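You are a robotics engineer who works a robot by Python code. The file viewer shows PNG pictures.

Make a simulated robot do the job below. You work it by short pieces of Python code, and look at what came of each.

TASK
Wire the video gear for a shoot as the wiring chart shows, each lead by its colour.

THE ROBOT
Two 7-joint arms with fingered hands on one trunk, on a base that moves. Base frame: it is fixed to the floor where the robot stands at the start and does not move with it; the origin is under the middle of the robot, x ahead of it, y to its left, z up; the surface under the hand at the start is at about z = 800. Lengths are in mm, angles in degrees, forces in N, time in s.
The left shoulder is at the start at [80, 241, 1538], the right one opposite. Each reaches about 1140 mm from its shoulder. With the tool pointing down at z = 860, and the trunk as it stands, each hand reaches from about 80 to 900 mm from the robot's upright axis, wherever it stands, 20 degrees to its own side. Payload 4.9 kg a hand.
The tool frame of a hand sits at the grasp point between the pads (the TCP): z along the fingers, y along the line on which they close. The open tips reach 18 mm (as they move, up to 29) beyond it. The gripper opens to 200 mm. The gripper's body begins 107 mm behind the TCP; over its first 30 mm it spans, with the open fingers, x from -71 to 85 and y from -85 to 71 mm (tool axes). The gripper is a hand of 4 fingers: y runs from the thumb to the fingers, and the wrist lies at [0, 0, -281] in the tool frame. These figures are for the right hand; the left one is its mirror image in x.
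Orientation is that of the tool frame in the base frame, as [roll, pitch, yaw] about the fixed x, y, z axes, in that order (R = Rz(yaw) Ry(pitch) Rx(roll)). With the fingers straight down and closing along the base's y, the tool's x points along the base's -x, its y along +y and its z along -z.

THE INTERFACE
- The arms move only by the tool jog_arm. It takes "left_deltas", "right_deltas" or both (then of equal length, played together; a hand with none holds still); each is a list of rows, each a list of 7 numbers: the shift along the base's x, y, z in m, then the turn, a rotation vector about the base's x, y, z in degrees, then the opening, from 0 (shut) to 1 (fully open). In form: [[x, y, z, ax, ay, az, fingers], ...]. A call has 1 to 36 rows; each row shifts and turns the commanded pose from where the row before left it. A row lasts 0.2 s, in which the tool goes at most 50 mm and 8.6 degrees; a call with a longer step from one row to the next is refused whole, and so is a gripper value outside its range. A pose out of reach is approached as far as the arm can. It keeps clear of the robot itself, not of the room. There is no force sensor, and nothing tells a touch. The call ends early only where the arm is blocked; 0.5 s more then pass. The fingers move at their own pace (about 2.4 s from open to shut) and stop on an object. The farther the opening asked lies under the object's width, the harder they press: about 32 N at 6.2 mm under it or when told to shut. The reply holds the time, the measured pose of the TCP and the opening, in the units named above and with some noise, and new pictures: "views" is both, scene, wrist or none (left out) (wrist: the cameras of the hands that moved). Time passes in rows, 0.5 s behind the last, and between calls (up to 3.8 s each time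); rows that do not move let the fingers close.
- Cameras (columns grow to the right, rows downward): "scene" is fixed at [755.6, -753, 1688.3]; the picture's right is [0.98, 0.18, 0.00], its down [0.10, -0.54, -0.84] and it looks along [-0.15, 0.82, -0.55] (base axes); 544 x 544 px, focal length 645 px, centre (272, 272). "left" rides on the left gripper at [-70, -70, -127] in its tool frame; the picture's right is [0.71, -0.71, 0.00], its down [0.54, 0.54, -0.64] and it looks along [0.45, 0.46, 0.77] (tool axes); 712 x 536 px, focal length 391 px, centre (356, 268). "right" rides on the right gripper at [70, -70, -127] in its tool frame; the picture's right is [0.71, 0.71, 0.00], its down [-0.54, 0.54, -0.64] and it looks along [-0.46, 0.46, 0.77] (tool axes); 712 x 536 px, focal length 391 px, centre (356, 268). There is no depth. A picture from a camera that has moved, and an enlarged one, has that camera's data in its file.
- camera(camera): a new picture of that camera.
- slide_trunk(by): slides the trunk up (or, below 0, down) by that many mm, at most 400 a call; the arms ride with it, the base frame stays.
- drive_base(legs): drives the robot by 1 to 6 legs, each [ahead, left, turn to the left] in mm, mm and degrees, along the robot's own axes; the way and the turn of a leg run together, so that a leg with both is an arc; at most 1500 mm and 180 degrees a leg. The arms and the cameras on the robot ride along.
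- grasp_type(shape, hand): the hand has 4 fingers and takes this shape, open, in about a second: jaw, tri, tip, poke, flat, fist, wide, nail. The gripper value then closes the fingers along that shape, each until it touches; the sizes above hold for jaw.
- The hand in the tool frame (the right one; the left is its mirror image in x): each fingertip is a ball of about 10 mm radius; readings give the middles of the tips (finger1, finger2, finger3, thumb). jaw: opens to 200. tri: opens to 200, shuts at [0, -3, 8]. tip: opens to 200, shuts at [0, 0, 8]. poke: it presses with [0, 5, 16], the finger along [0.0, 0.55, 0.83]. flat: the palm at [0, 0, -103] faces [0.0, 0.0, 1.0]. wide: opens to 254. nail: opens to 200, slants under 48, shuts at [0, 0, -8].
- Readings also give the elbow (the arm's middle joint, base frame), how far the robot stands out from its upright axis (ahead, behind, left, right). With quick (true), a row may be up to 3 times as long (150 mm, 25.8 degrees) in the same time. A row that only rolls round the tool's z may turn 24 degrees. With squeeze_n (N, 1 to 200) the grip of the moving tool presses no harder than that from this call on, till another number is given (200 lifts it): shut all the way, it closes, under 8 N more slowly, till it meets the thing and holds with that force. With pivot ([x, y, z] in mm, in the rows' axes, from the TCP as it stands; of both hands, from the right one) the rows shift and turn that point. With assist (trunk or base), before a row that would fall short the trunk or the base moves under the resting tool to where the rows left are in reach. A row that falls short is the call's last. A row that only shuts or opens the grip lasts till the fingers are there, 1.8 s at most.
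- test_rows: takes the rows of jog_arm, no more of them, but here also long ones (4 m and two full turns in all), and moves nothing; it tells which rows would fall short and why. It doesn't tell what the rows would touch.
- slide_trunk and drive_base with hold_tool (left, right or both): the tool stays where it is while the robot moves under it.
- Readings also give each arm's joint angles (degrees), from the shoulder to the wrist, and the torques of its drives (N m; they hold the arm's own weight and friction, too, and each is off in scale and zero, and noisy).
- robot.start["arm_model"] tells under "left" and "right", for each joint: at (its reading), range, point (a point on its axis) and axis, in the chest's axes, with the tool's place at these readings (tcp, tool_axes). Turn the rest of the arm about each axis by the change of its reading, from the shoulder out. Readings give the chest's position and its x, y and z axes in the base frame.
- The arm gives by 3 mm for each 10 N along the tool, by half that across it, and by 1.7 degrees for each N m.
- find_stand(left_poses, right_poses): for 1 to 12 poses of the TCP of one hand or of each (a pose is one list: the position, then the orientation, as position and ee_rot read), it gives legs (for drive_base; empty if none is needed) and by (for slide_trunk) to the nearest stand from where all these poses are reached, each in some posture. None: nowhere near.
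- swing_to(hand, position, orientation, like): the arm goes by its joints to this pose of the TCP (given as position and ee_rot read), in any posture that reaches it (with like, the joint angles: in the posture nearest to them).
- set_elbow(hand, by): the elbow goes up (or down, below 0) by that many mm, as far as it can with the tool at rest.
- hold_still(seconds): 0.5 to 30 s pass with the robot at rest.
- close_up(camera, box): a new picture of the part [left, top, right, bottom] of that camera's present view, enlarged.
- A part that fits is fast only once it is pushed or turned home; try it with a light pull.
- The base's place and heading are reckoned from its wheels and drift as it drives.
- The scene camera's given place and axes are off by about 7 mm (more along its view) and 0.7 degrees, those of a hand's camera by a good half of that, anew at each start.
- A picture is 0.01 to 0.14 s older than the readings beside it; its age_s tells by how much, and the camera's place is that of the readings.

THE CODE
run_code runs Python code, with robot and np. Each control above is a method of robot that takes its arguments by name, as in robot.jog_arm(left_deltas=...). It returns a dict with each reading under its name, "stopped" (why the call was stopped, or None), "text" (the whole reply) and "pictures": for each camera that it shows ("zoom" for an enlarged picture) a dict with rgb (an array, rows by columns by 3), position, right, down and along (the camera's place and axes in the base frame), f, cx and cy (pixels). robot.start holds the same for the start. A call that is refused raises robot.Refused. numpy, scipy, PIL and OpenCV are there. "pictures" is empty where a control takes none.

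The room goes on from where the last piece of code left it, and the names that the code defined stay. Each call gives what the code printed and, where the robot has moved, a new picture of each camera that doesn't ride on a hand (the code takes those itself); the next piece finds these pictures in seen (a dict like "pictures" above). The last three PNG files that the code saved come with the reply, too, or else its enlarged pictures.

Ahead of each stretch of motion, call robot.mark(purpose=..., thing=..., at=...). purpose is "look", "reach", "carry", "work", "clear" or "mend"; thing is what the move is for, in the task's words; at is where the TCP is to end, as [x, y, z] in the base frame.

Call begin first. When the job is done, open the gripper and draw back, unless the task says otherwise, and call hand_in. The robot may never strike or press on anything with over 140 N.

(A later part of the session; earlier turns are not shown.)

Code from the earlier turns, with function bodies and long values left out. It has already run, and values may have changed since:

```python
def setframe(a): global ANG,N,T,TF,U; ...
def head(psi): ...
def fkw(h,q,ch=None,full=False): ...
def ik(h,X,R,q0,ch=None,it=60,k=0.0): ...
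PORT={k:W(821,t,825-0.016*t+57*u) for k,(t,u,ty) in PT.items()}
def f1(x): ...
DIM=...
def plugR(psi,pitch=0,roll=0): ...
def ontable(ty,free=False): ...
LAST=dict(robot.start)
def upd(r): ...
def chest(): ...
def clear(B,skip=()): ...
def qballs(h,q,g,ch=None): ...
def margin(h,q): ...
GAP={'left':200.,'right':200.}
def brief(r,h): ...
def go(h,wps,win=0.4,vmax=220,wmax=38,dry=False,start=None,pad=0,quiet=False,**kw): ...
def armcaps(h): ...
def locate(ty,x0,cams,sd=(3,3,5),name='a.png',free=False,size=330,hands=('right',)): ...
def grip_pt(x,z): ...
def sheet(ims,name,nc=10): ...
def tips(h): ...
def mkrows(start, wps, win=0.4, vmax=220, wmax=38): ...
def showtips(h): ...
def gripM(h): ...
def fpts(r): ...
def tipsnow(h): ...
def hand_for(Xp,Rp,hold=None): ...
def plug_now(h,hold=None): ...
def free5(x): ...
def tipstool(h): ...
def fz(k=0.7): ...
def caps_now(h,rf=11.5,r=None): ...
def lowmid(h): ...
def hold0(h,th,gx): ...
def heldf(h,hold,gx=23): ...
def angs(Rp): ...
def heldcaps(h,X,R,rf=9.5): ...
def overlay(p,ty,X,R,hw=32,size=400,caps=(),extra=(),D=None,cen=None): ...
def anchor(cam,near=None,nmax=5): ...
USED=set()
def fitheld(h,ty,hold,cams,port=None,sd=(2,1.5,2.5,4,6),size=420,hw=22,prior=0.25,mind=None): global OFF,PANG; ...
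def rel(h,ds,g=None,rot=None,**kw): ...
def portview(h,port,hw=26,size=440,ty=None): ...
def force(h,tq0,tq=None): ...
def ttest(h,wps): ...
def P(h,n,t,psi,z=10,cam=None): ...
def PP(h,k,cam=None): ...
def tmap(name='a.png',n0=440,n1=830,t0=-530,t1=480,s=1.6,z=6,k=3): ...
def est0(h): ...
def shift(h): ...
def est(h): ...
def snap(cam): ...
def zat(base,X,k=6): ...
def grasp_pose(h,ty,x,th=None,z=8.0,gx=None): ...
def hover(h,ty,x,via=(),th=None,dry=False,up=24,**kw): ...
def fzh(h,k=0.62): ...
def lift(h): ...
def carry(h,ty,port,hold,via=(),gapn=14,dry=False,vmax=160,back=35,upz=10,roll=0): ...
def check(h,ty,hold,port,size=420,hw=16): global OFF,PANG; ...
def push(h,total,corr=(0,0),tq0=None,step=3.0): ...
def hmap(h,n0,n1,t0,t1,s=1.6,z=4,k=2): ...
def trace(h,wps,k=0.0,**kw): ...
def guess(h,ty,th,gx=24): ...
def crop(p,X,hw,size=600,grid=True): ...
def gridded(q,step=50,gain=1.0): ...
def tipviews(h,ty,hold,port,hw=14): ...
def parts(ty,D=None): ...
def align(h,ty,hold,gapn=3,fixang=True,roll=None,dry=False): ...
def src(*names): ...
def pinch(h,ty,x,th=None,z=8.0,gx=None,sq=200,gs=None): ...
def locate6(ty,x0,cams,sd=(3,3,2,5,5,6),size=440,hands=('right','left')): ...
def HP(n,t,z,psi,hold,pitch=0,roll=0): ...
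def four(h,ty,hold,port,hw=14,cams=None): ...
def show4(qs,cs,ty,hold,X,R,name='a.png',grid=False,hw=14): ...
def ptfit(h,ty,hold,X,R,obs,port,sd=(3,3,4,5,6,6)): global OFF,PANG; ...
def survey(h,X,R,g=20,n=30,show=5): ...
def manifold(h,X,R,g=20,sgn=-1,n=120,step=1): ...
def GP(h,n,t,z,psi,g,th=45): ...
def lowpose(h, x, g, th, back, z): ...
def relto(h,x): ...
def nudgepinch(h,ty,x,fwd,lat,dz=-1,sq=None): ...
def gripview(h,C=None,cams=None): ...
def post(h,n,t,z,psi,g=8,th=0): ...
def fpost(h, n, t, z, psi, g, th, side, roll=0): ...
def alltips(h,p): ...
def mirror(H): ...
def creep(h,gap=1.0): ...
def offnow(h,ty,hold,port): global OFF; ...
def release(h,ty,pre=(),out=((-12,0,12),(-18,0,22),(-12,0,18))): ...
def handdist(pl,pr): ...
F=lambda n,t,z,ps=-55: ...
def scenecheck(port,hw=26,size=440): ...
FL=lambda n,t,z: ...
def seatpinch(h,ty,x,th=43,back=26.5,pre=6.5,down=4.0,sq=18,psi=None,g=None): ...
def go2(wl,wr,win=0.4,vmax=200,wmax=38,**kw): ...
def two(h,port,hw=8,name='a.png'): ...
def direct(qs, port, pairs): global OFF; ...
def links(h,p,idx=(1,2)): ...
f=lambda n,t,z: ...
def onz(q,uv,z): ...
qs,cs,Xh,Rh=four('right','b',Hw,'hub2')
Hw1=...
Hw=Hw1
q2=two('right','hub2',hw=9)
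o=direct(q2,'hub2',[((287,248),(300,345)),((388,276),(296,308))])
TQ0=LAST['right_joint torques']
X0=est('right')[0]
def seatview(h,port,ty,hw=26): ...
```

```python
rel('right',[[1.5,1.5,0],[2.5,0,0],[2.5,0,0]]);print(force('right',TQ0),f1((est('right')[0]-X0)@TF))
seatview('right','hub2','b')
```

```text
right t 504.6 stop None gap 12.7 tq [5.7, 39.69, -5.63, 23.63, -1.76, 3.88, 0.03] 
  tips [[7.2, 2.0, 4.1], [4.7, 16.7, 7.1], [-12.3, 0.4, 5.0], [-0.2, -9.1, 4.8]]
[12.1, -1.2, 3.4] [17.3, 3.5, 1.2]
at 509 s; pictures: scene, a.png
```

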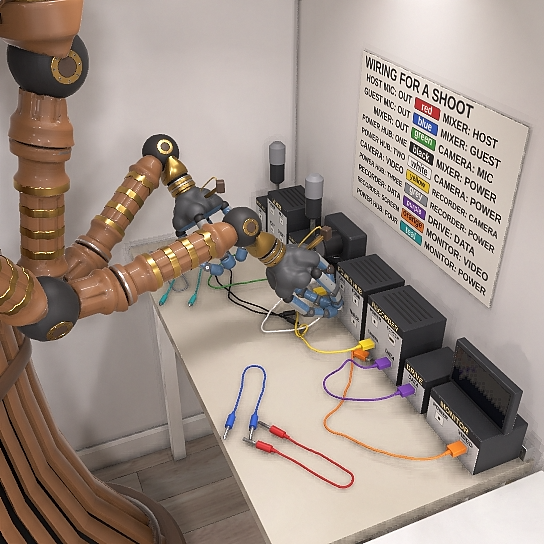

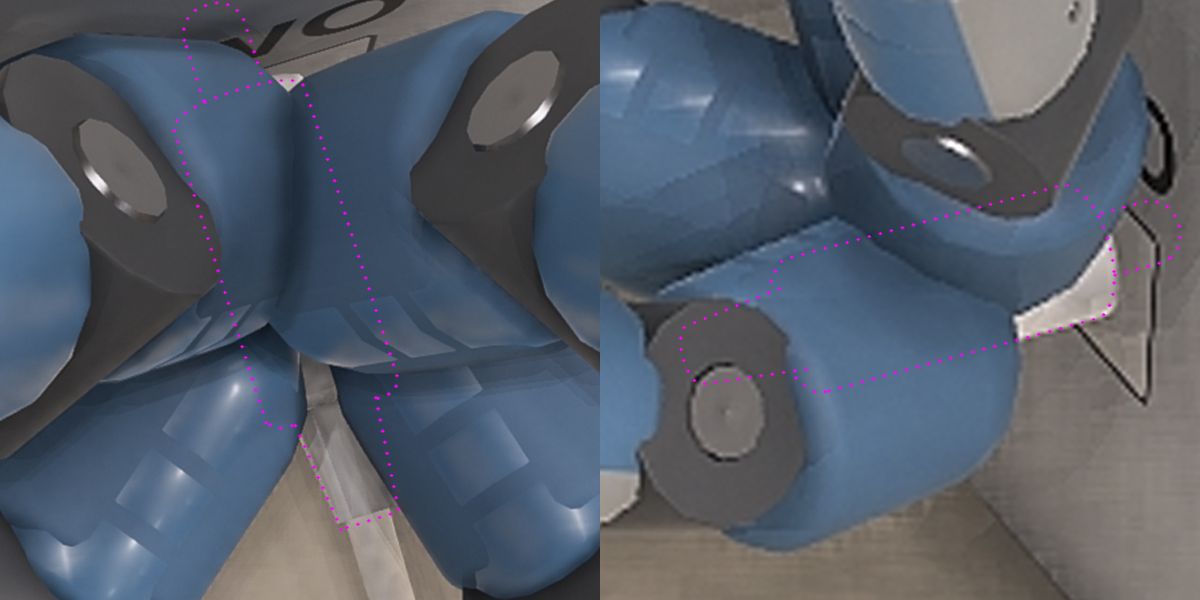

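```python
robot.mark(purpose='clear',thing='white plug in power hub socket two',at=[float(v) for v in est('right')[0]+TF@np.array([-58,-10,55])])
release('right','b',pre=[(-3,-0.5,-0.5)],out=((-12,0,12),(-18,-6,22),(-14,-14,20)))
USED.add('hub2') if isinstance(USED,set) else USED.append('hub2')
sheet(portview('right','hub2',size=500)+[scenecheck('cam_power',size=500)],'a.png',nc=3)
tmap('b.png',440,700,-480,-60,3.2)
print(f1(chest()[0]@TF) if isinstance(chest(),tuple) else chest(), robot.start['arm_model']['left']['range'])
```

```text
right t 513.3 stop None gap 26.3 tq [1.31, 26.47, -4.48, 18.16, -0.96, 0.91, 0.03] 
  tips [[22.3, 0.4, 8.3], [-0.1, 23.5, 7.5], [-23.8, -0.1, 8.1], [-0.6, -23.1, 8.6]]
[ 122.8    2.7 1407.1] [[-107.0, 107.0], [-66.0, 124.0], [-147.0, 147.0], [2.0, 147.0], [-164.0, 164.0], [-115.0, 115.0], [-172.0, 172.0]]
at 513 s; pictures: scene, a.png, b.png
```

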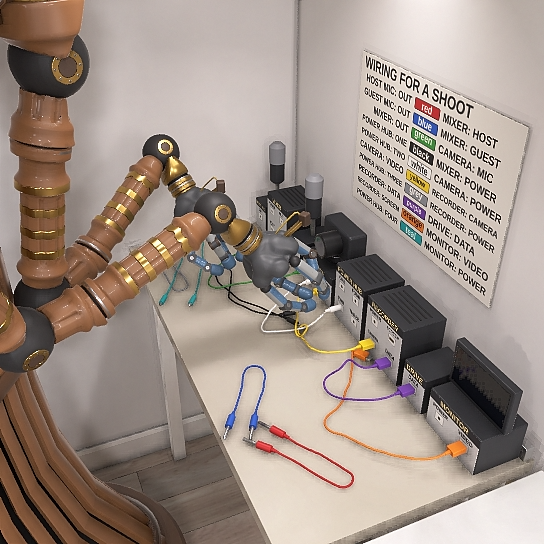

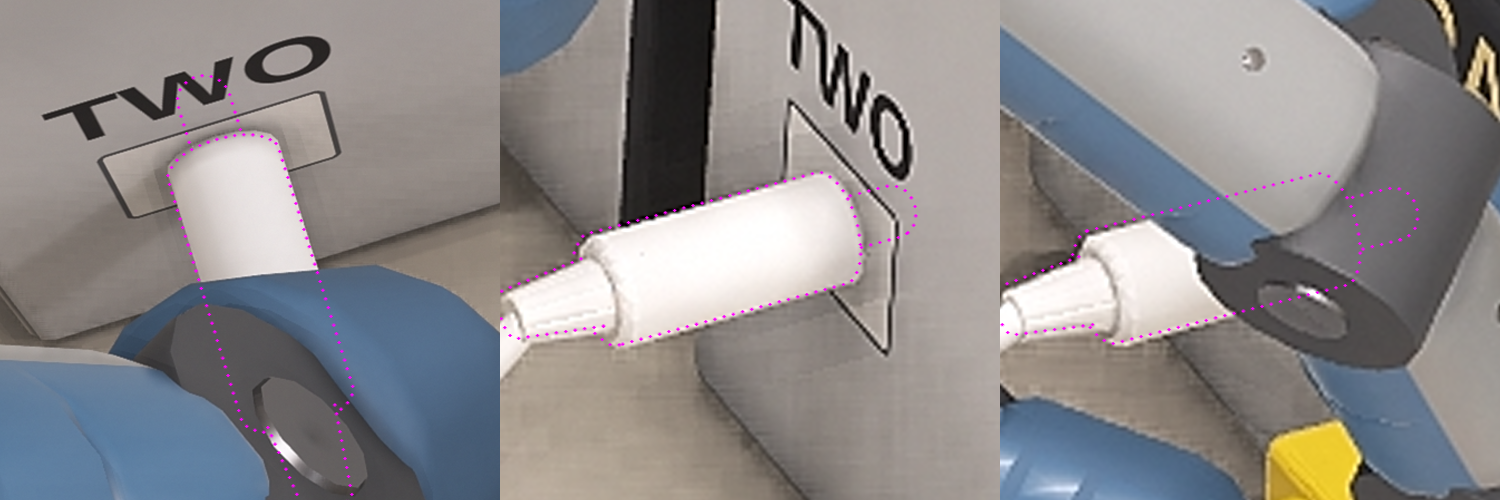

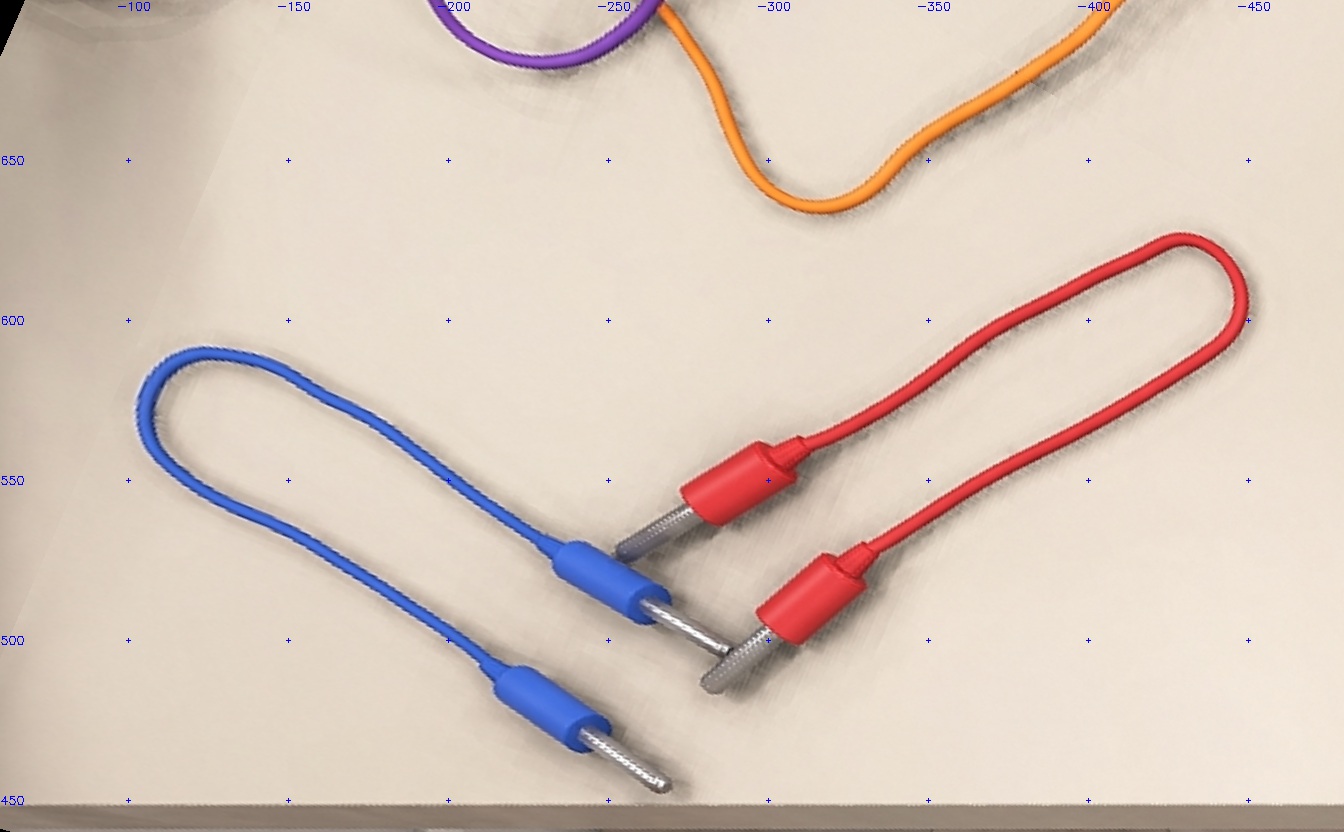

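```python
def sim(h,poses,q=None,k=0.0):
    q=np.array(LAST[h+'_joint angles'] if q is None else q);out=[]
    for X,R,g in poses:
        q,e=ik(h,X,R,q,chest(),it=12,k=k);out.append((q.copy(),e,g))
    return out
def trace2(wl,wr,win=0.4,vmax=200,wmax=38,dl=0,dr=0):
    rl,pl=mkrows(est('left')+(GAP['left'],),wl,win,vmax,wmax);rr_,pr=mkrows(est('right')+(GAP['right'],),wr,win,vmax,wmax)
    pl=[pl[0]]*dl+pl;pr=[pr[0]]*dr+pr;n=max(len(pl),len(pr));pl+=[pl[-1]]*(n-len(pl));pr+=[pr[-1]]*(n-len(pr))
    sl,sr=sim('left',pl),sim('right',pr);ds=[];cl=(1e9,);cr=(1e9,)
    for a,b in zip(sl,sr):
        A=qballs('left',a[0],a[2]);B=qballs('right',b[0],b[2]);cl=min(cl,clear(A,('table',)));cr=min(cr,clear(B,('table',)))
        ds.append(min((round(float(np.linalg.norm(x[0]-y[0])-x[1]-y[1])),x[2],y[2]) for x in A for y in B))
    print(n-1,'rows (',len(rl),len(rr_),') dist',[d[0] for d in ds[::2]],min(ds),'clear',cl,cr)
    for h,s in (('left',sl),('right',sr)):
        print(' ',h,'err',round(max(x[1] for x in s)),'margin',round(min(margin(h,x[0]) for x in s)),'q',s[-1][0].round(),'elbow',np.round(fkw(h,s[-1][0],chest(),True)[2][3]@TF),'max elbow t',round(max(fkw(h,x[0],chest(),True)[2][3]@T for x in s)))
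    print(' ',ttest('left',wl),ttest('right',wr))
def go2(wl,wr,win=0.4,vmax=200,wmax=38,dl=0,dr=0,**kw):
    rl,pl=mkrows(est('left')+(GAP['left'],),wl,win,vmax,wmax);rr_,pr=mkrows(est('right')+(GAP['right'],),wr,win,vmax,wmax)
    rl=[[0,0,0,0,0,0,GAP['left']/200]]*dl+rl;rr_=[[0,0,0,0,0,0,GAP['right']/200]]*dr+rr_;n=max(len(rl),len(rr_))
    rl+=[[0,0,0,0,0,0,rl[-1][6]]]*(n-len(rl));rr_+=[[0,0,0,0,0,0,rr_[-1][6]]]*(n-len(rr_))
    for i in range(0,n,36):
        r=upd(robot.jog_arm(left_deltas=rl[i:i+36],right_deltas=rr_[i:i+36],**kw))
        if r['stopped']: break
    GAP['left']=pl[-1][2];GAP['right']=pr[-1][2]
    for h,p in (('left',pl),('right',pr)):
        brief(r,h);print('   err',f1((est(h)[0]-p[-1][0])@TF))
    return r
xB,_=locate('j',(470,-245,-122),['scene'],hands=('right',),size=500)
hovB=lowpose('left',xB,32,42,32,50)
wl=[GP('left',560,-40,110,-90,32,42),GP('left',510,-180,85,xB[2]+4,32,42),hovB+(120,)]
wr=[GP('right',670,-220,115,20,32,43),GP('right',625,-400,120,70,32,43),GP('right',600,-440,120,100,32,43)]
trace2(wl,wr,dl=5)
```

```text
plug [470.5, -244.6, -124.8] 0.73
18 rows ( 13 18 ) dist [62, 96, 167, 211, 218, 229, 212, 182, 159, 155] (62, 'upper', 'forearm') clear (157, 'wrist', 'lwall') (50, 'finger', 'rec/hub')
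  left err 0 margin 0 q [  10.  -13.   -5.  125.   44. -111.   55.] elbow [238. 114. 963.] max elbow t 116
  right err 0 margin 0 q [  18.   37.  -41.   76.   69. -115.   40.] elbow [ 234. -526. 1071.] max elbow t -115
  ["left hand would fall short: row 1, 2, 3 (row 1: the arm would meet the robot's body; short by 179.0 mm and 29.0 degrees; the last pose is in reach with the trunk moved by"] ['every row is in reach']
at 513 s; pictures: scene, a.png
```

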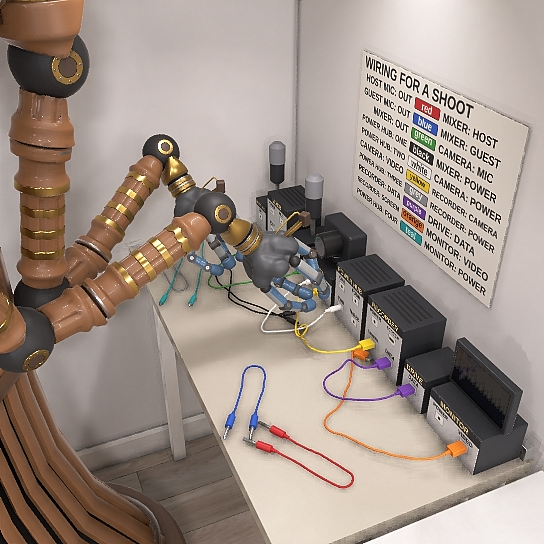

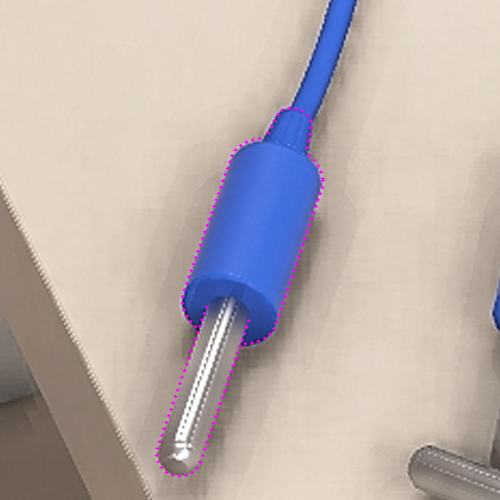

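```python
def ttest2(wl,wr,win=0.4,vmax=200,wmax=38,dl=0,dr=0):
    rl,pl=mkrows(est('left')+(GAP['left'],),wl,win,vmax,wmax);rr_,pr=mkrows(est('right')+(GAP['right'],),wr,win,vmax,wmax)
    rl=[[0,0,0,0,0,0,GAP['left']/200]]*dl+rl;rr_=[[0,0,0,0,0,0,GAP['right']/200]]*dr+rr_;n=max(len(rl),len(rr_))
    rl+=[[0,0,0,0,0,0,rl[-1][6]]]*(n-len(rl));rr_+=[[0,0,0,0,0,0,rr_[-1][6]]]*(n-len(rr_))
    print([x[:400] for x in robot.test_rows(left_deltas=rl[:36],right_deltas=rr_[:36])['text'].split('\n') if 'fingertips' not in x])
ttest2(wl,wr,dl=5)
print(np.round(fkw('left',LAST['left_joint angles'],chest(),True)[2]@TF))
rl,pl=mkrows(est('left')+(GAP['left'],),wl,0.4,200,38)
for s in sim('left',pl): print(s[0].round(),round(s[1]))
gB=lowpose('left',xB,32,42,26.5,8)
manifold('left',gB[0],gB[1],32,-1,n=60)
```

```text
["left hand would fall short: row 6, 7, 8, 9, 10, 11, 12, 13, 14, 15, 16 (row 6: the arm would meet the robot's body; short by 11.0 mm and 2.0 degrees; the last pose is in reach with the trunk moved by -100.0 mm; with assist the robot looks for a place from which the rows are in reach)"]
[[ 298.   92. 1518.]
 [ 298.   92. 1407.]
 [ 261.   77. 1279.]
 [ 205.   69.  969.]
 [ 314.  149.  997.]
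 [ 515.  290. 1133.]
 [ 537.  249. 1081.]]
[  55.  -17.   17.  135.   52. -115.   63.] 0
[  54.  -17.   16.  136.   52. -115.   63.] 0
[  50.  -19.   16.  137.   52. -115.   62.] 0
[  45.  -20.   14.  138.   52. -115.   62.] 0
[  42.  -21.   11.  139.   51. -115.   61.] 0
[  38.  -21.    8.  139.   51. -115.   61.] 0
[  33.  -20.    6.  138.   50. -115.   60.] 0
[  27.  -19.    4.  137.   49. -115.   59.] 0
[  21.  -17.    3.  135.   48. -115.   59.] 0
[  16.  -15.    1.  132.   47. -115.   58.] 0
[  13.  -14.   -1.  129.   46. -115.   57.] 0
[  12.  -13.   -3.  127.   45. -113.   56.] 0
[  11.  -13.   -4.  126.   44. -111.   55.] 0
[  10.  -13.   -5.  125.   44. -111.   55.] 0
   (4, [-46, 81, 143, 120, -51, -95, -49], [402, -332, 1302], (203, 'wrist', 'rec/hub'))
   (9, [-57, 71, 136, 120, -42, -106, -38], [324, -323, 1237], (203, 'wrist', 'rec/hub'))
   (3, [42, -18, -30, 120, 35, -112, 42], [200, 57, 970], (203, 'wrist', 'rec/hub'))
   (7, [21, -15, -14, 120, 40, -108, 48], [218, 100, 965], (203, 'wrist', 'rec/hub'))
   (9, [13, -15, -7, 120, 42, -106, 50], [226, 114, 965], (203, 'wrist', 'rec/hub'))
   (12, [-5, -15, 7, 120, 45, -103, 54], [242, 143, 965], (203, 'wrist', 'rec/hub'))
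   (16, [-22, -16, 20, 120, 48, -99, 57], [261, 171, 967], (203, 'wrist', 'rec/hub'))
   (18, [-32, -17, 28, 120, 50, -97, 59], [275, 189, 969], (203, 'wrist', 'rec/hub'))
   (2, [50, 83, -145, 120, 55, -8, 127], [727, 192, 1320], (163, 'elbow', 'bwall'))
   (2, [50, 83, -145, 120, 56, -8, 126], [727, 193, 1319], (163, 'elbow', 'bwall'))
   (23, [-48, -21, 39, 120, 54, -92, 63], [304, 222, 977], (203, 'wrist', 'rec/hub'))
   (27, [-58, -24, 45, 120, 57, -87, 67], [330, 246, 987], (184, 'elbow', 'lwall'))
   (27, [-64, -27, 48, 120, 58, -84, 69], [352, 264, 996], (166, 'elbow', 'lwall'))
   (13, [69, 67, -134, 120, 73, -32, 95], [644, 297, 1208], (133, 'elbow', 'lwall'))
   (5, [-102, -58, 50, 120, 72, -45, 88], [582, 324, 1148], (106, 'elbow', 'lwall'))
   (19, [84, 51, -128, 120, 70, -54, 84], [534, 329, 1108], (101, 'elbow', 'lwall'))
at 513 s; pictures: scene
```

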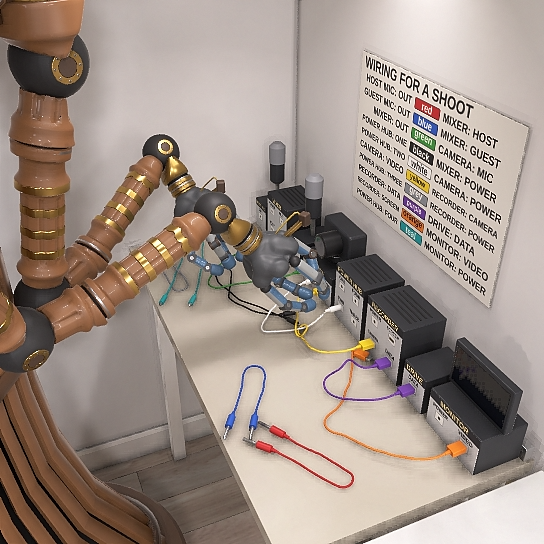

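```python
for wl in ([GP('left',625,40,95,-58,32,44),GP('left',590,-110,85,-80,32,44),GP('left',525,-195,70,-113,32,43),hovB+(120,)],
           [GP('left',640,60,90,-62,32,46),GP('left',620,-80,85,-85,32,46),GP('left',535,-190,70,-115,32,44),hovB+(120,)]):
    trace2(wl,wr,dl=5);ttest2(wl,wr,dl=5)
    rl,pl=mkrows(est('left')+(GAP['left'],),wl,0.4,200,38)
    print([(s[0][[3,5]].round().tolist(),np.round(fkw('left',s[0],chest(),True)[2][3]@TF)[:2].tolist()) for s in sim('left',pl)[::2]])
```

```text
20 rows ( 15 18 ) dist [62, 96, 167, 208, 193, 201, 208, 197, 180, 164, 155] (62, 'upper', 'forearm') clear (153, 'finger', 'rec/hub') (50, 'finger', 'rec/hub')
  left err 0 margin 0 q [  26.  -14.  -17.  125.   41. -113.   52.] elbow [225.  90. 964.] max elbow t 90
  right err 0 margin 0 q [  18.   37.  -41.   76.   69. -115.   40.] elbow [ 234. -526. 1071.] max elbow t -115
  ["left hand would fall short: row 1, 2, 3, 4 (row 1: the arm would meet the robot's body; short by 31.0 mm and 1.0 degrees; the last pose is in reach with the trunk moved b"] ['every row is in reach']
['every row is in reach']
[([135.0, -115.0], [207.0, 70.0]), ([137.0, -109.0], [186.0, 61.0]), ([138.0, -101.0], [158.0, 55.0]), ([138.0, -101.0], [154.0, 63.0]), ([135.0, -102.0], [167.0, 74.0]), ([132.0, -107.0], [190.0, 83.0]), ([129.0, -111.0], [215.0, 87.0]), ([126.0, -113.0], [224.0, 89.0])]
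19 rows ( 14 18 ) dist [62, 96, 167, 211, 206, 213, 210, 188, 165, 157] (62, 'upper', 'forearm') clear (138, 'finger', 'rec/hub') (50, 'finger', 'rec/hub')
  left err 0 margin 0 q [  25.  -14.  -17.  125.   41. -113.   52.] elbow [226.  91. 964.] max elbow t 91
  right err 0 margin 0 q [  18.   37.  -41.   76.   69. -115.   40.] elbow [ 234. -526. 1071.] max elbow t -115
  ["left hand would fall short: row 2, 3, 4 (row 2: the arm would meet the robot's body; short by 74.0 mm and 12.0 degrees; the last pose is in reach with the trunk moved by "] ['every row is in reach']
['every row is in reach']
[([135.0, -115.0], [207.0, 70.0]), ([135.0, -110.0], [198.0, 66.0]), ([133.0, -105.0], [193.0, 68.0]), ([132.0, -107.0], [204.0, 76.0]), ([130.0, -109.0], [214.0, 83.0]), ([128.0, -112.0], [227.0, 87.0]), ([126.0, -113.0], [229.0, 90.0]), ([125.0, -113.0], [226.0, 91.0])]
at 513 s; pictures: scene
```

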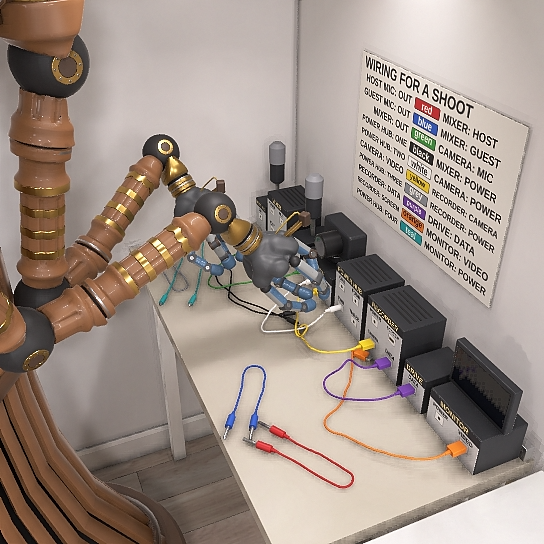

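```python
wr=[GP('right',670,-220,115,20,32,43),GP('right',630,-390,120,62,32,43),GP('right',610,-425,115,85,32,43)]
ttest2(wl,wr,dl=5)
robot.mark(purpose='reach',thing='plug of the blue lead',at=[float(v) for v in gB[0]])
go2(wl,wr,dl=5)
xB,_=locate('j',xB,['left','scene'],hands=('left','right'),size=500)
sheet([hmap('left',420,620,-340,-140,4)],'b.png')
```

```text
['every row is in reach']
left t 518.9 stop None gap 32.2 q [  33.  -16.  -23.  126.   39. -115.   49.] elb [216.  74. 967.] tq [-0.45, 5.2, -3.98, 13.54, 1.53, 0.28, 0.13]
   err [2.2, 0.3, -1.3]
right t 518.9 stop None gap 30.4 q [   9.   27.  -22.   86.   57. -115.   50.] elb [ 220. -464. 1028.] tq [0.28, 30.39, 2.34, 17.16, 1.96, 0.17, 0.05]
   err [0.0, -0.3, -2.6]
plug [469.4, -245.5, -123.8] 0.64
at 519 s; pictures: scene, a.png, b.png
```

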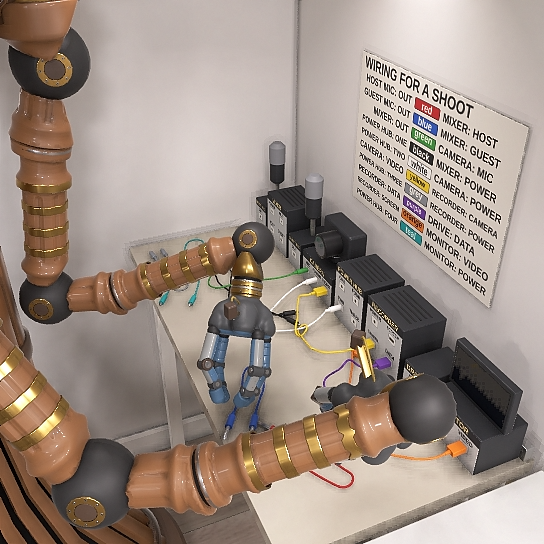

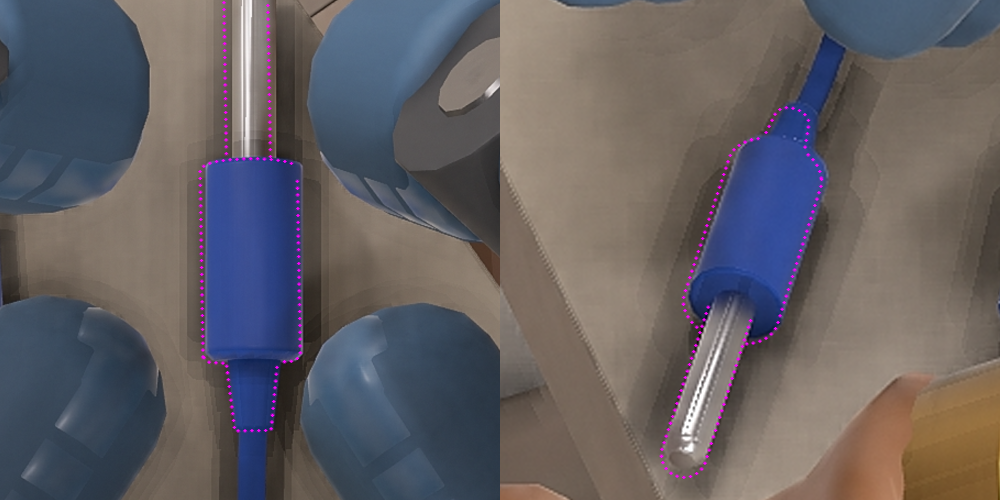

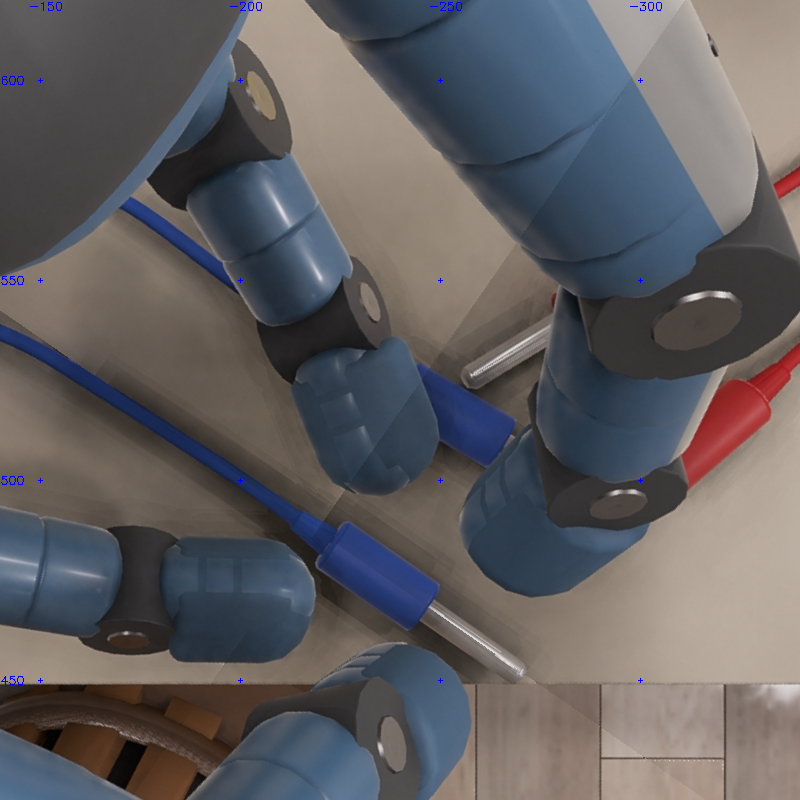

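```python
xB=np.array([469.0,-245.7,-124.0])
print(ttest('left',[lowpose('left',xB,32,42,26,6.5)]))
ims=seatpinch('left','j',xB,th=42,back=26)
showtips('left');sheet(ims,'a.png',nc=2)
```

```text
['every row is in reach']
  down [[-26.1, 17.0, 11.0], [-26.6, -18.9, 10.6]] [-1.83, 2.73, -4.3, 10.74, 0.39, 0.23, 0.15]
left t 521.8 stop None gap 22.5 tq [-0.7, 3.35, -4.18, 13.89, 1.67, 0.14, 0.13] 
  tips [[-9.8, 0.0, 1.0], [-4.8, 14.4, 3.8], [14.8, -4.0, 3.9], [-0.1, -11.6, 3.6]]
  shut [[-19.7, 11.4, 12.3], [-20.5, -15.4, 11.7]]
  tips [[-9.8, 0.0, 1.0], [-4.8, 14.4, 3.8], [14.8, -4.0, 3.9], [-0.1, -11.6, 3.6]] 
  in table frame [[479.3, -238.9, 23.6], [489.5, -235.8, 12.3], [467.7, -220.1, 11.7], [465.3, -232.6, 22.6]]
at 524 s; pictures: scene, a.png
```

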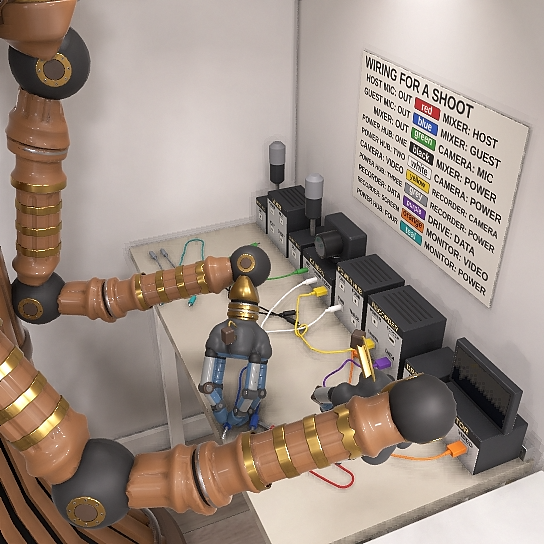

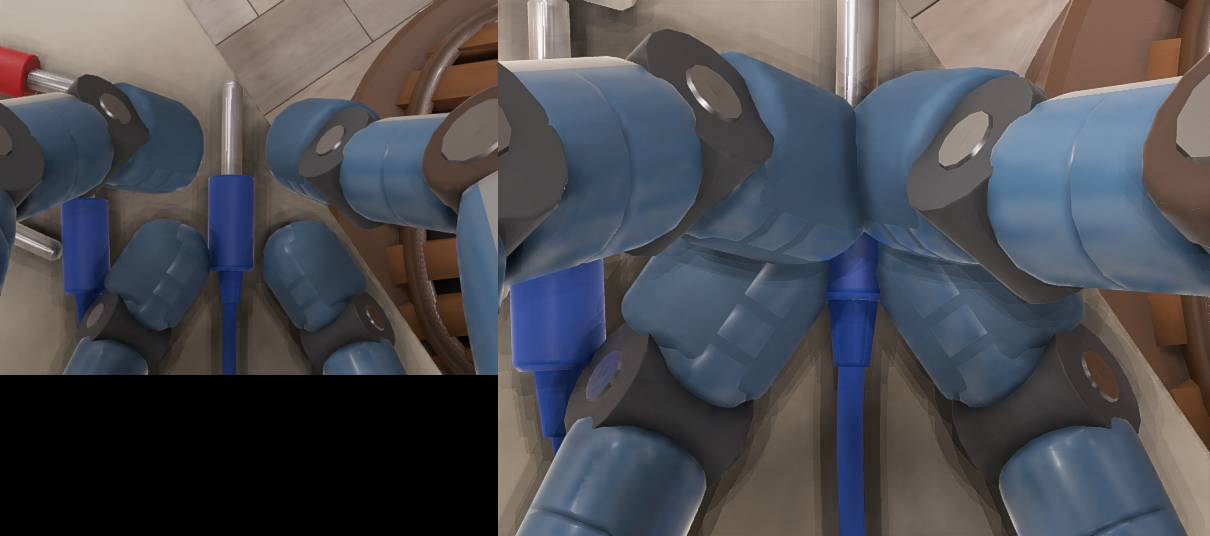

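```python
X,R=est('left');Xp,Rp=ontable('j',False)(list(xB+[0,0,0]));Xp=Xp-2*np.cross(U,head(xB[2]))
Hj=(R.T@(Xp-X),R.T@Rp)
tg=(814.6-30-14,PORT['mix_guest']@T)
lift=HP(478,-232,45,-122,Hj)+(9,60)
car=[HP(545,-90,75,-92,Hj)+(9,150),HP(610,80,80,-52,Hj)+(9,150),HP(665,225,80,-20,Hj)+(9,150),HP(735,tg[1],62,0,Hj)+(9,110),HP(tg[0],tg[1],40,0,Hj)+(9,60)]
trace('left',[lift]+car)
def path(h,wps,step=2,**kw):
    rl,pl=mkrows(est(h)+(GAP[h],),wps,**kw)
    for s in sim(h,pl)[::step]:
        P=fkw(h,s[0],chest(),True)[2]@TF;print(s[0].round(),round(s[1]),'elb',P[3].round(),'wr',P[5].round(),clear(qballs(h,s[0],s[2]),('table',)))
    print([x[:300] for x in robot.test_rows(**{h+'_deltas':rl[:36]})['text'].split('\n') if 'fingertips' not in x],len(rl))
path('left',[lift]+car)
```

```text
30 rows; q [ 72. -14.  -1. 123.  25. -75.  98.] err 0 elbow t [75, 75, 74, 70, 62, 51, 38, 25, 15, 12, 13, 18, 25, 34, 42, 46] clear (40, 'finger', 'mixer')
   ['every row is in reach']
[  32.  -17.  -22.  120.   37. -109.   44.] 0 elb [201.  75. 970.] wr [ 583.  -76. 1028.] (205, 'wrist', 'rec/hub')
[  33.  -17.  -22.  121.   37. -111.   45.] 0 elb [203.  75. 970.] wr [ 585.  -71. 1039.] (208, 'wrist', 'rec/hub')
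[  33.  -17.  -21.  124.   38. -113.   48.] 0 elb [205.  74. 969.] wr [ 587.  -60. 1060.] (215, 'wrist', 'rec/hub')
[  37.  -20.  -17.  129.   39. -114.   49.] 0 elb [186.  70. 974.] wr [ 581.   -9. 1074.] (211, 'palm', 'rec/hub')
[  42.  -22.  -11.  133.   41. -114.   50.] 0 elb [167.  62. 979.] wr [ 568.   56. 1085.] (208, 'palm', 'rec/hub')
[  47.  -24.   -5.  135.   43. -113.   52.] 0 elb [158.  51. 983.] wr [ 553.  114. 1095.] (213, 'palm', 'rec/hub')
[  53.  -26.   -0.  137.   45. -111.   54.] 0 elb [150.  38. 987.] wr [ 529.  166. 1098.] (208, 'finger', 'rec/hub')
[  58.  -26.    4.  137.   46. -108.   57.] 0 elb [150.  25. 989.] wr [ 505.  208. 1100.] (201, 'finger', 'lens')
[  63.  -26.    7.  137.   47. -104.   62.] 0 elb [158.  15. 988.] wr [ 486.  242. 1101.] (189, 'finger', 'lens')
[  67.  -25.    9.  136.   46. -100.   67.] 0 elb [170.  12. 985.] wr [ 475.  268. 1101.] (171, 'finger', 'row')
[ 70. -23.   9. 135.  43. -95.  74.] 0 elb [186.  13. 980.] wr [ 472.  288. 1101.] (152, 'finger', 'row')
[ 72. -21.   7. 133.  38. -89.  82.] 0 elb [201.  18. 975.] wr [ 484.  296. 1097.] (127, 'finger', 'row')
[ 73. -19.   4. 131.  32. -83.  90.] 0 elb [216.  25. 971.] wr [ 509.  293. 1089.] (97, 'finger', 'mixer')
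[ 73. -16.   1. 128.  27. -79.  97.] 0 elb [230.  34. 968.] wr [ 536.  291. 1080.] (70, 'finger', 'mixer')
[ 72. -15.  -0. 125.  25. -76.  98.] 0 elb [240.  42. 965.] wr [ 556.  291. 1067.] (50, 'finger', 'mixer')
[ 72. -14.  -1. 123.  25. -75.  98.] 0 elb [245.  46. 964.] wr [ 566.  291. 1061.] (40, 'finger', 'mixer')
['every row is in reach'] 30
at 527 s; pictures: scene
```

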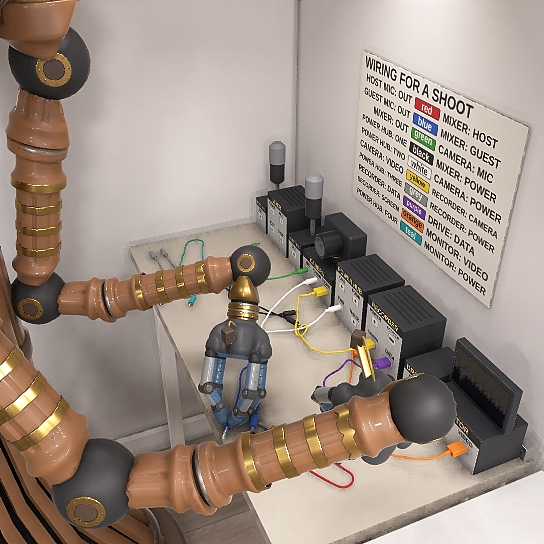

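```python
robot.mark(purpose='carry',thing='blue lead plug to the mixer guest socket',at=[float(v) for v in car[-1][0]])
go('left',[lift],win=0.3,quiet=True);showtips('left')
def heldview(h,ty,hold,size=560,cams=None):
    X,R=est(h);Xp=X+R@hold[0];Rp=R@hold[1];pl=DIM[ty]['pl'];ims=[]
    for c in (cams or (h,'scene')):
        b=snap(c);C=Xp+Rp[:,0]*(pl-38)/2;d=(C-b['position'])@b['along'];p=zat(b,C,float(np.clip(536*d/(b['f']*(75+pl)),1.2,6)))
        ims.append(overlay(p,ty,Xp,Rp,size=size,hw=30+pl/2,caps=heldcaps(h,X,R),cen=C))
    sheet(ims,'a.png')
heldview('left','j',Hj)
```

```text
tips [[-9.8, 0.0, 1.0], [-4.8, 14.4, 3.8], [14.8, -4.0, 3.9], [-0.1, -11.6, 3.6]] 
  in table frame [[490.4, -226.7, 62.5], [500.4, -223.3, 51.2], [478.0, -208.4, 50.6], [476.2, -221.0, 61.5]]
at 532 s; pictures: scene, a.png
```

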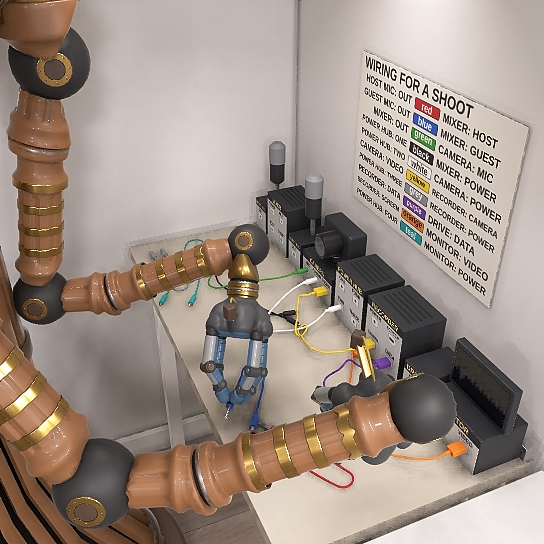

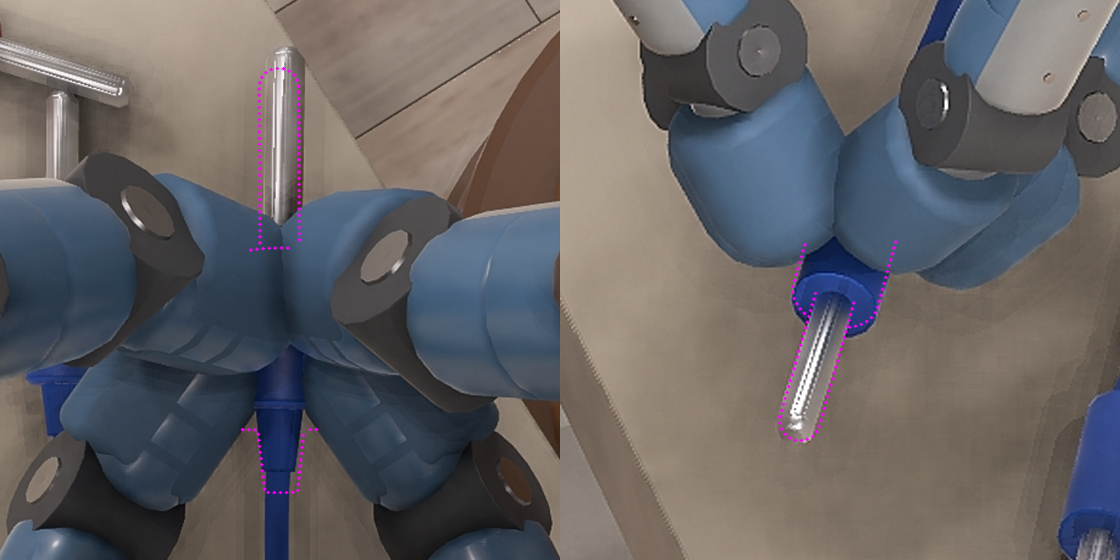

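```python
Hj=(Hj[0]+Hj[1]@np.array([3.5,-0.2,0.5]),Hj[1])
car=[HP(545,-90,75,-92,Hj)+(9,150),HP(610,80,80,-52,Hj)+(9,150),HP(665,225,80,-20,Hj)+(9,150),HP(735,tg[1],60,0,Hj)+(9,110),HP(tg[0],tg[1],40,0,Hj)+(9,60)]
go('left',car)
qs,cs,Xh,Rh=four('left','j',Hj,'mix_guest',hw=20);show4(qs,cs,'j',Hj,Xh,Rh,grid=True)
tmap('b.png',440,830,-330,480,1.7)
```

```text
left t 543.3 stop None gap 22.4 q [ 11. -24.  45. 124.  29. -65. 118.] elb [169. 179. 986.] tq [-1.04, -0.34, 1.99, 14.93, 0.67, 1.67, 0.16]
  err [-0.1, 2.2, -1.8] [ 0.1 -0.   0. ]
at 552 s; pictures: scene, a.png, b.png
```

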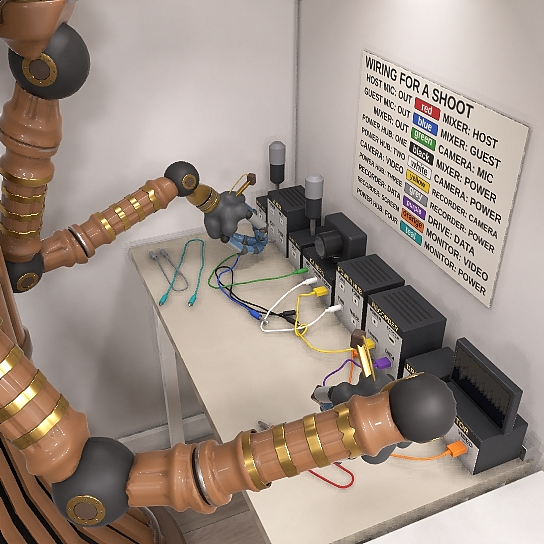

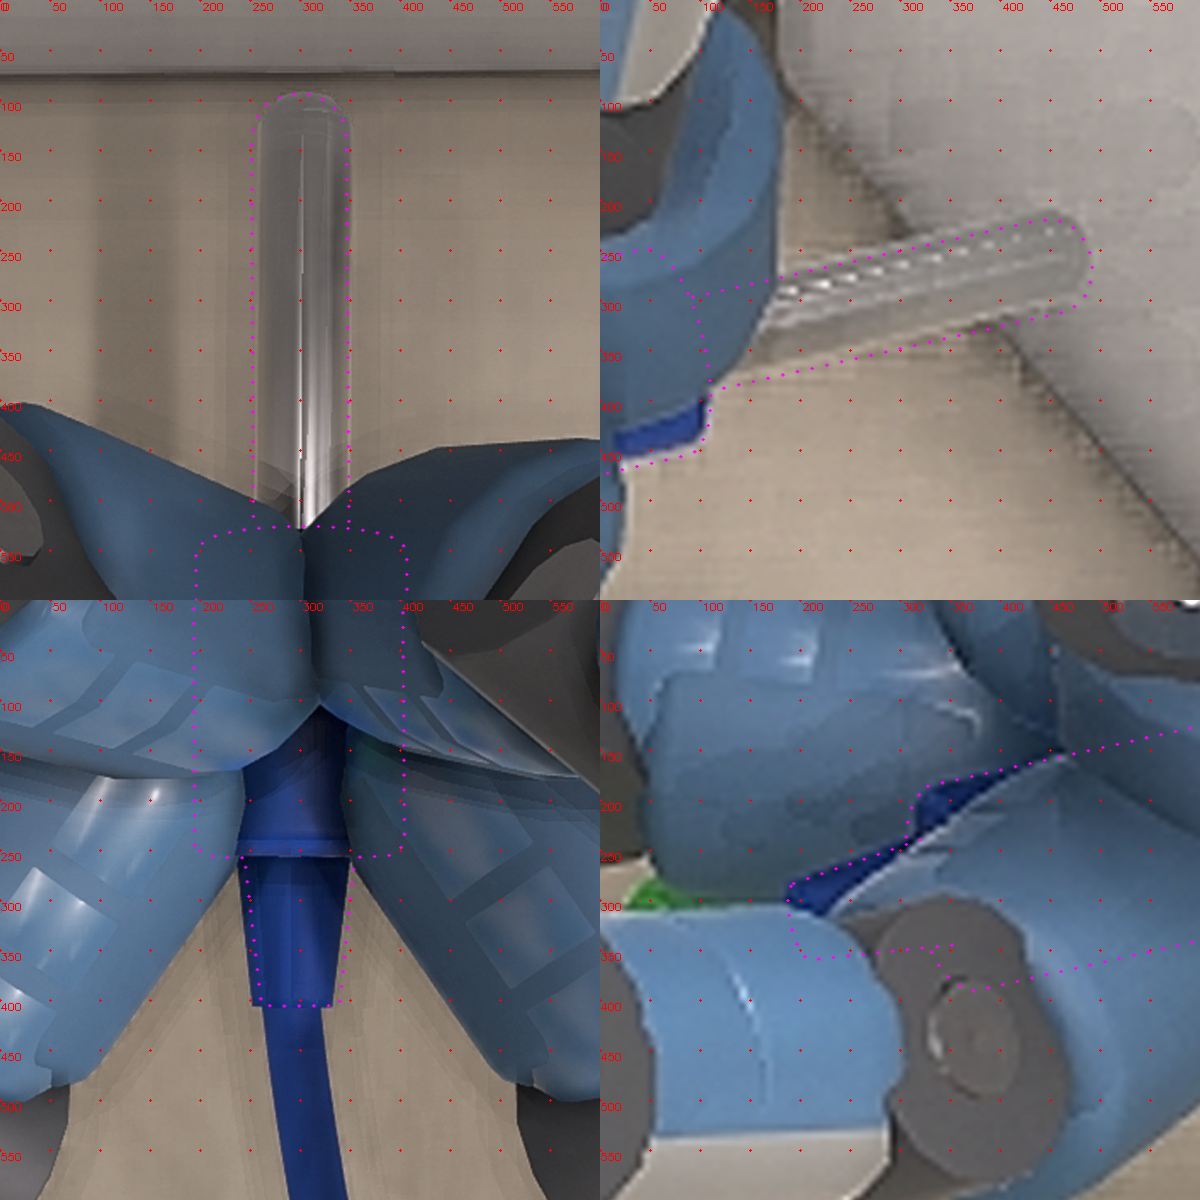

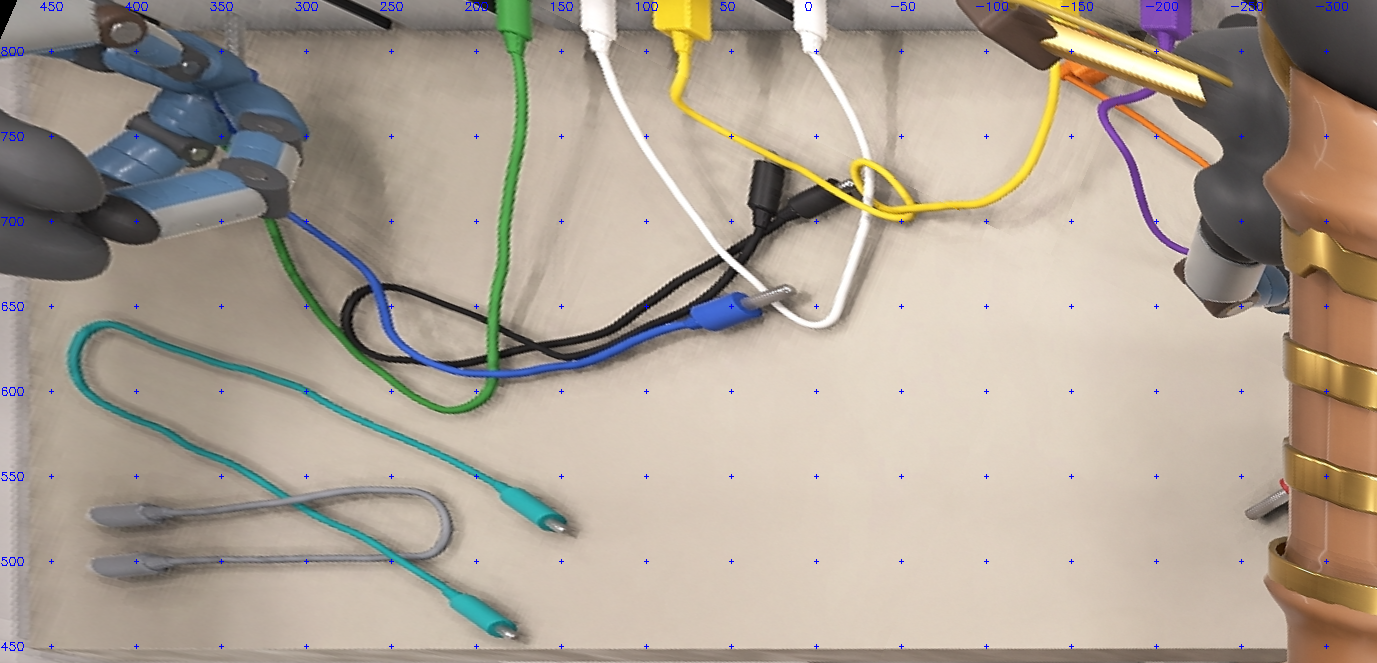

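```python
Hj=ptfit('left','j',Hj,Xh,Rh,[(qs[0],(30,0,0),(302,92),4),(qs[0],[(0,0,0),(30,0,0)],(301,480),3),(qs[1],(30,0,0),(490,252),4),(qs[1],[(0,0,0),(30,0,0)],(200,325),3),(qs[2],(-37.6,0,0),(293,406),5),(qs[3],(-37.6,0,0),(195,317),8)],'mix_guest')
align('left','j',Hj,3)
offnow('left','j',Hj,'mix_guest')
q2=two('left','mix_guest',hw=10)
```

```text
x [0.1, 0.4, -0.3, -0.8, 0.9, 0.0] res [0.4, 1.1, 0.0, -0.4, 0.7, 1.4, -0.1, -1.6, 1.4, 0.8] sd [0.2, 0.2, 0.5, 0.4, 0.7, 6.0] 
tip-port [-14.6, 1.7, -1.6] [-0.7, 0.9, 0.1]
  off [-2.6 -0.7 -0.2] [0.1, -0.5, 0.1] 4 q [10.7, -21.4, 45.1, 123.5, 26.1, -67.9, 119.8]
at 560 s; pictures: scene, a.png
```

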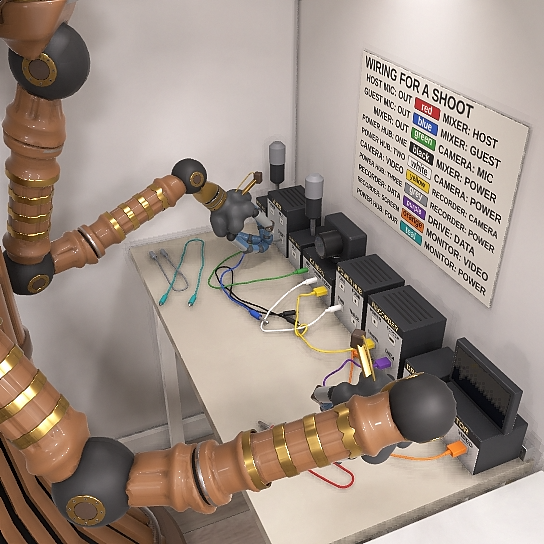

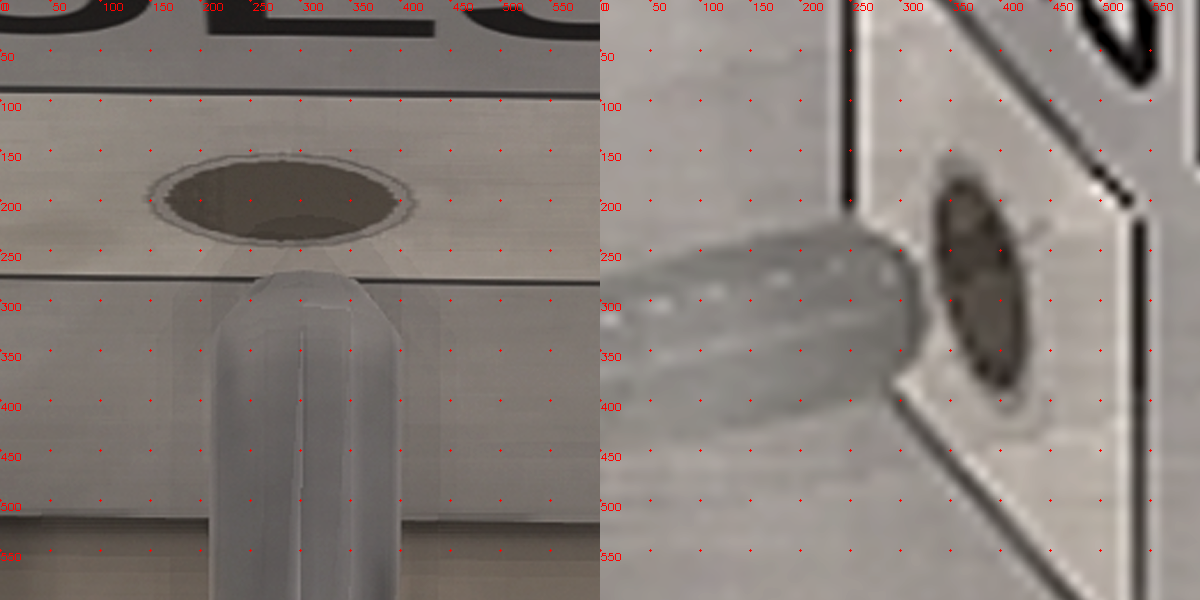

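```python
o=direct(q2,'mix_guest',[((281,200),(307,284)),((381,284),(312,305))])
robot.mark(purpose='work',thing='push the blue plug into the mixer guest socket',at=[float(v) for v in est('left')[0]+N*34])
TQ0=LAST['left_joint torques'];X0=est('left')[0]
push('left',-o[0]+30+5,corr=(-o[1],-o[2]),step=4)
print(f1((est('left')[0]-X0)@TF))
seatview('left','mix_guest','j')
```

```text
tip-hole [-2.9 -0.9  0.3] res [0.0, -0.0, -0.0, 0.0] sd/3px [0.1 0.1 0.1]
left t 564.7 stop None gap 22.3 tq [-2.63, 10.64, 0.57, 16.61, 0.91, 4.81, 0.13] 
  tips [[-9.5, 1.0, 0.6], [-4.2, 15.3, 3.7], [14.6, -2.6, 3.5], [-0.1, -11.6, 3.6]]
  force [15.0, 1.7, -0.1]
[34.3, 1.7, 1.3]
at 569 s; pictures: scene, a.png
```

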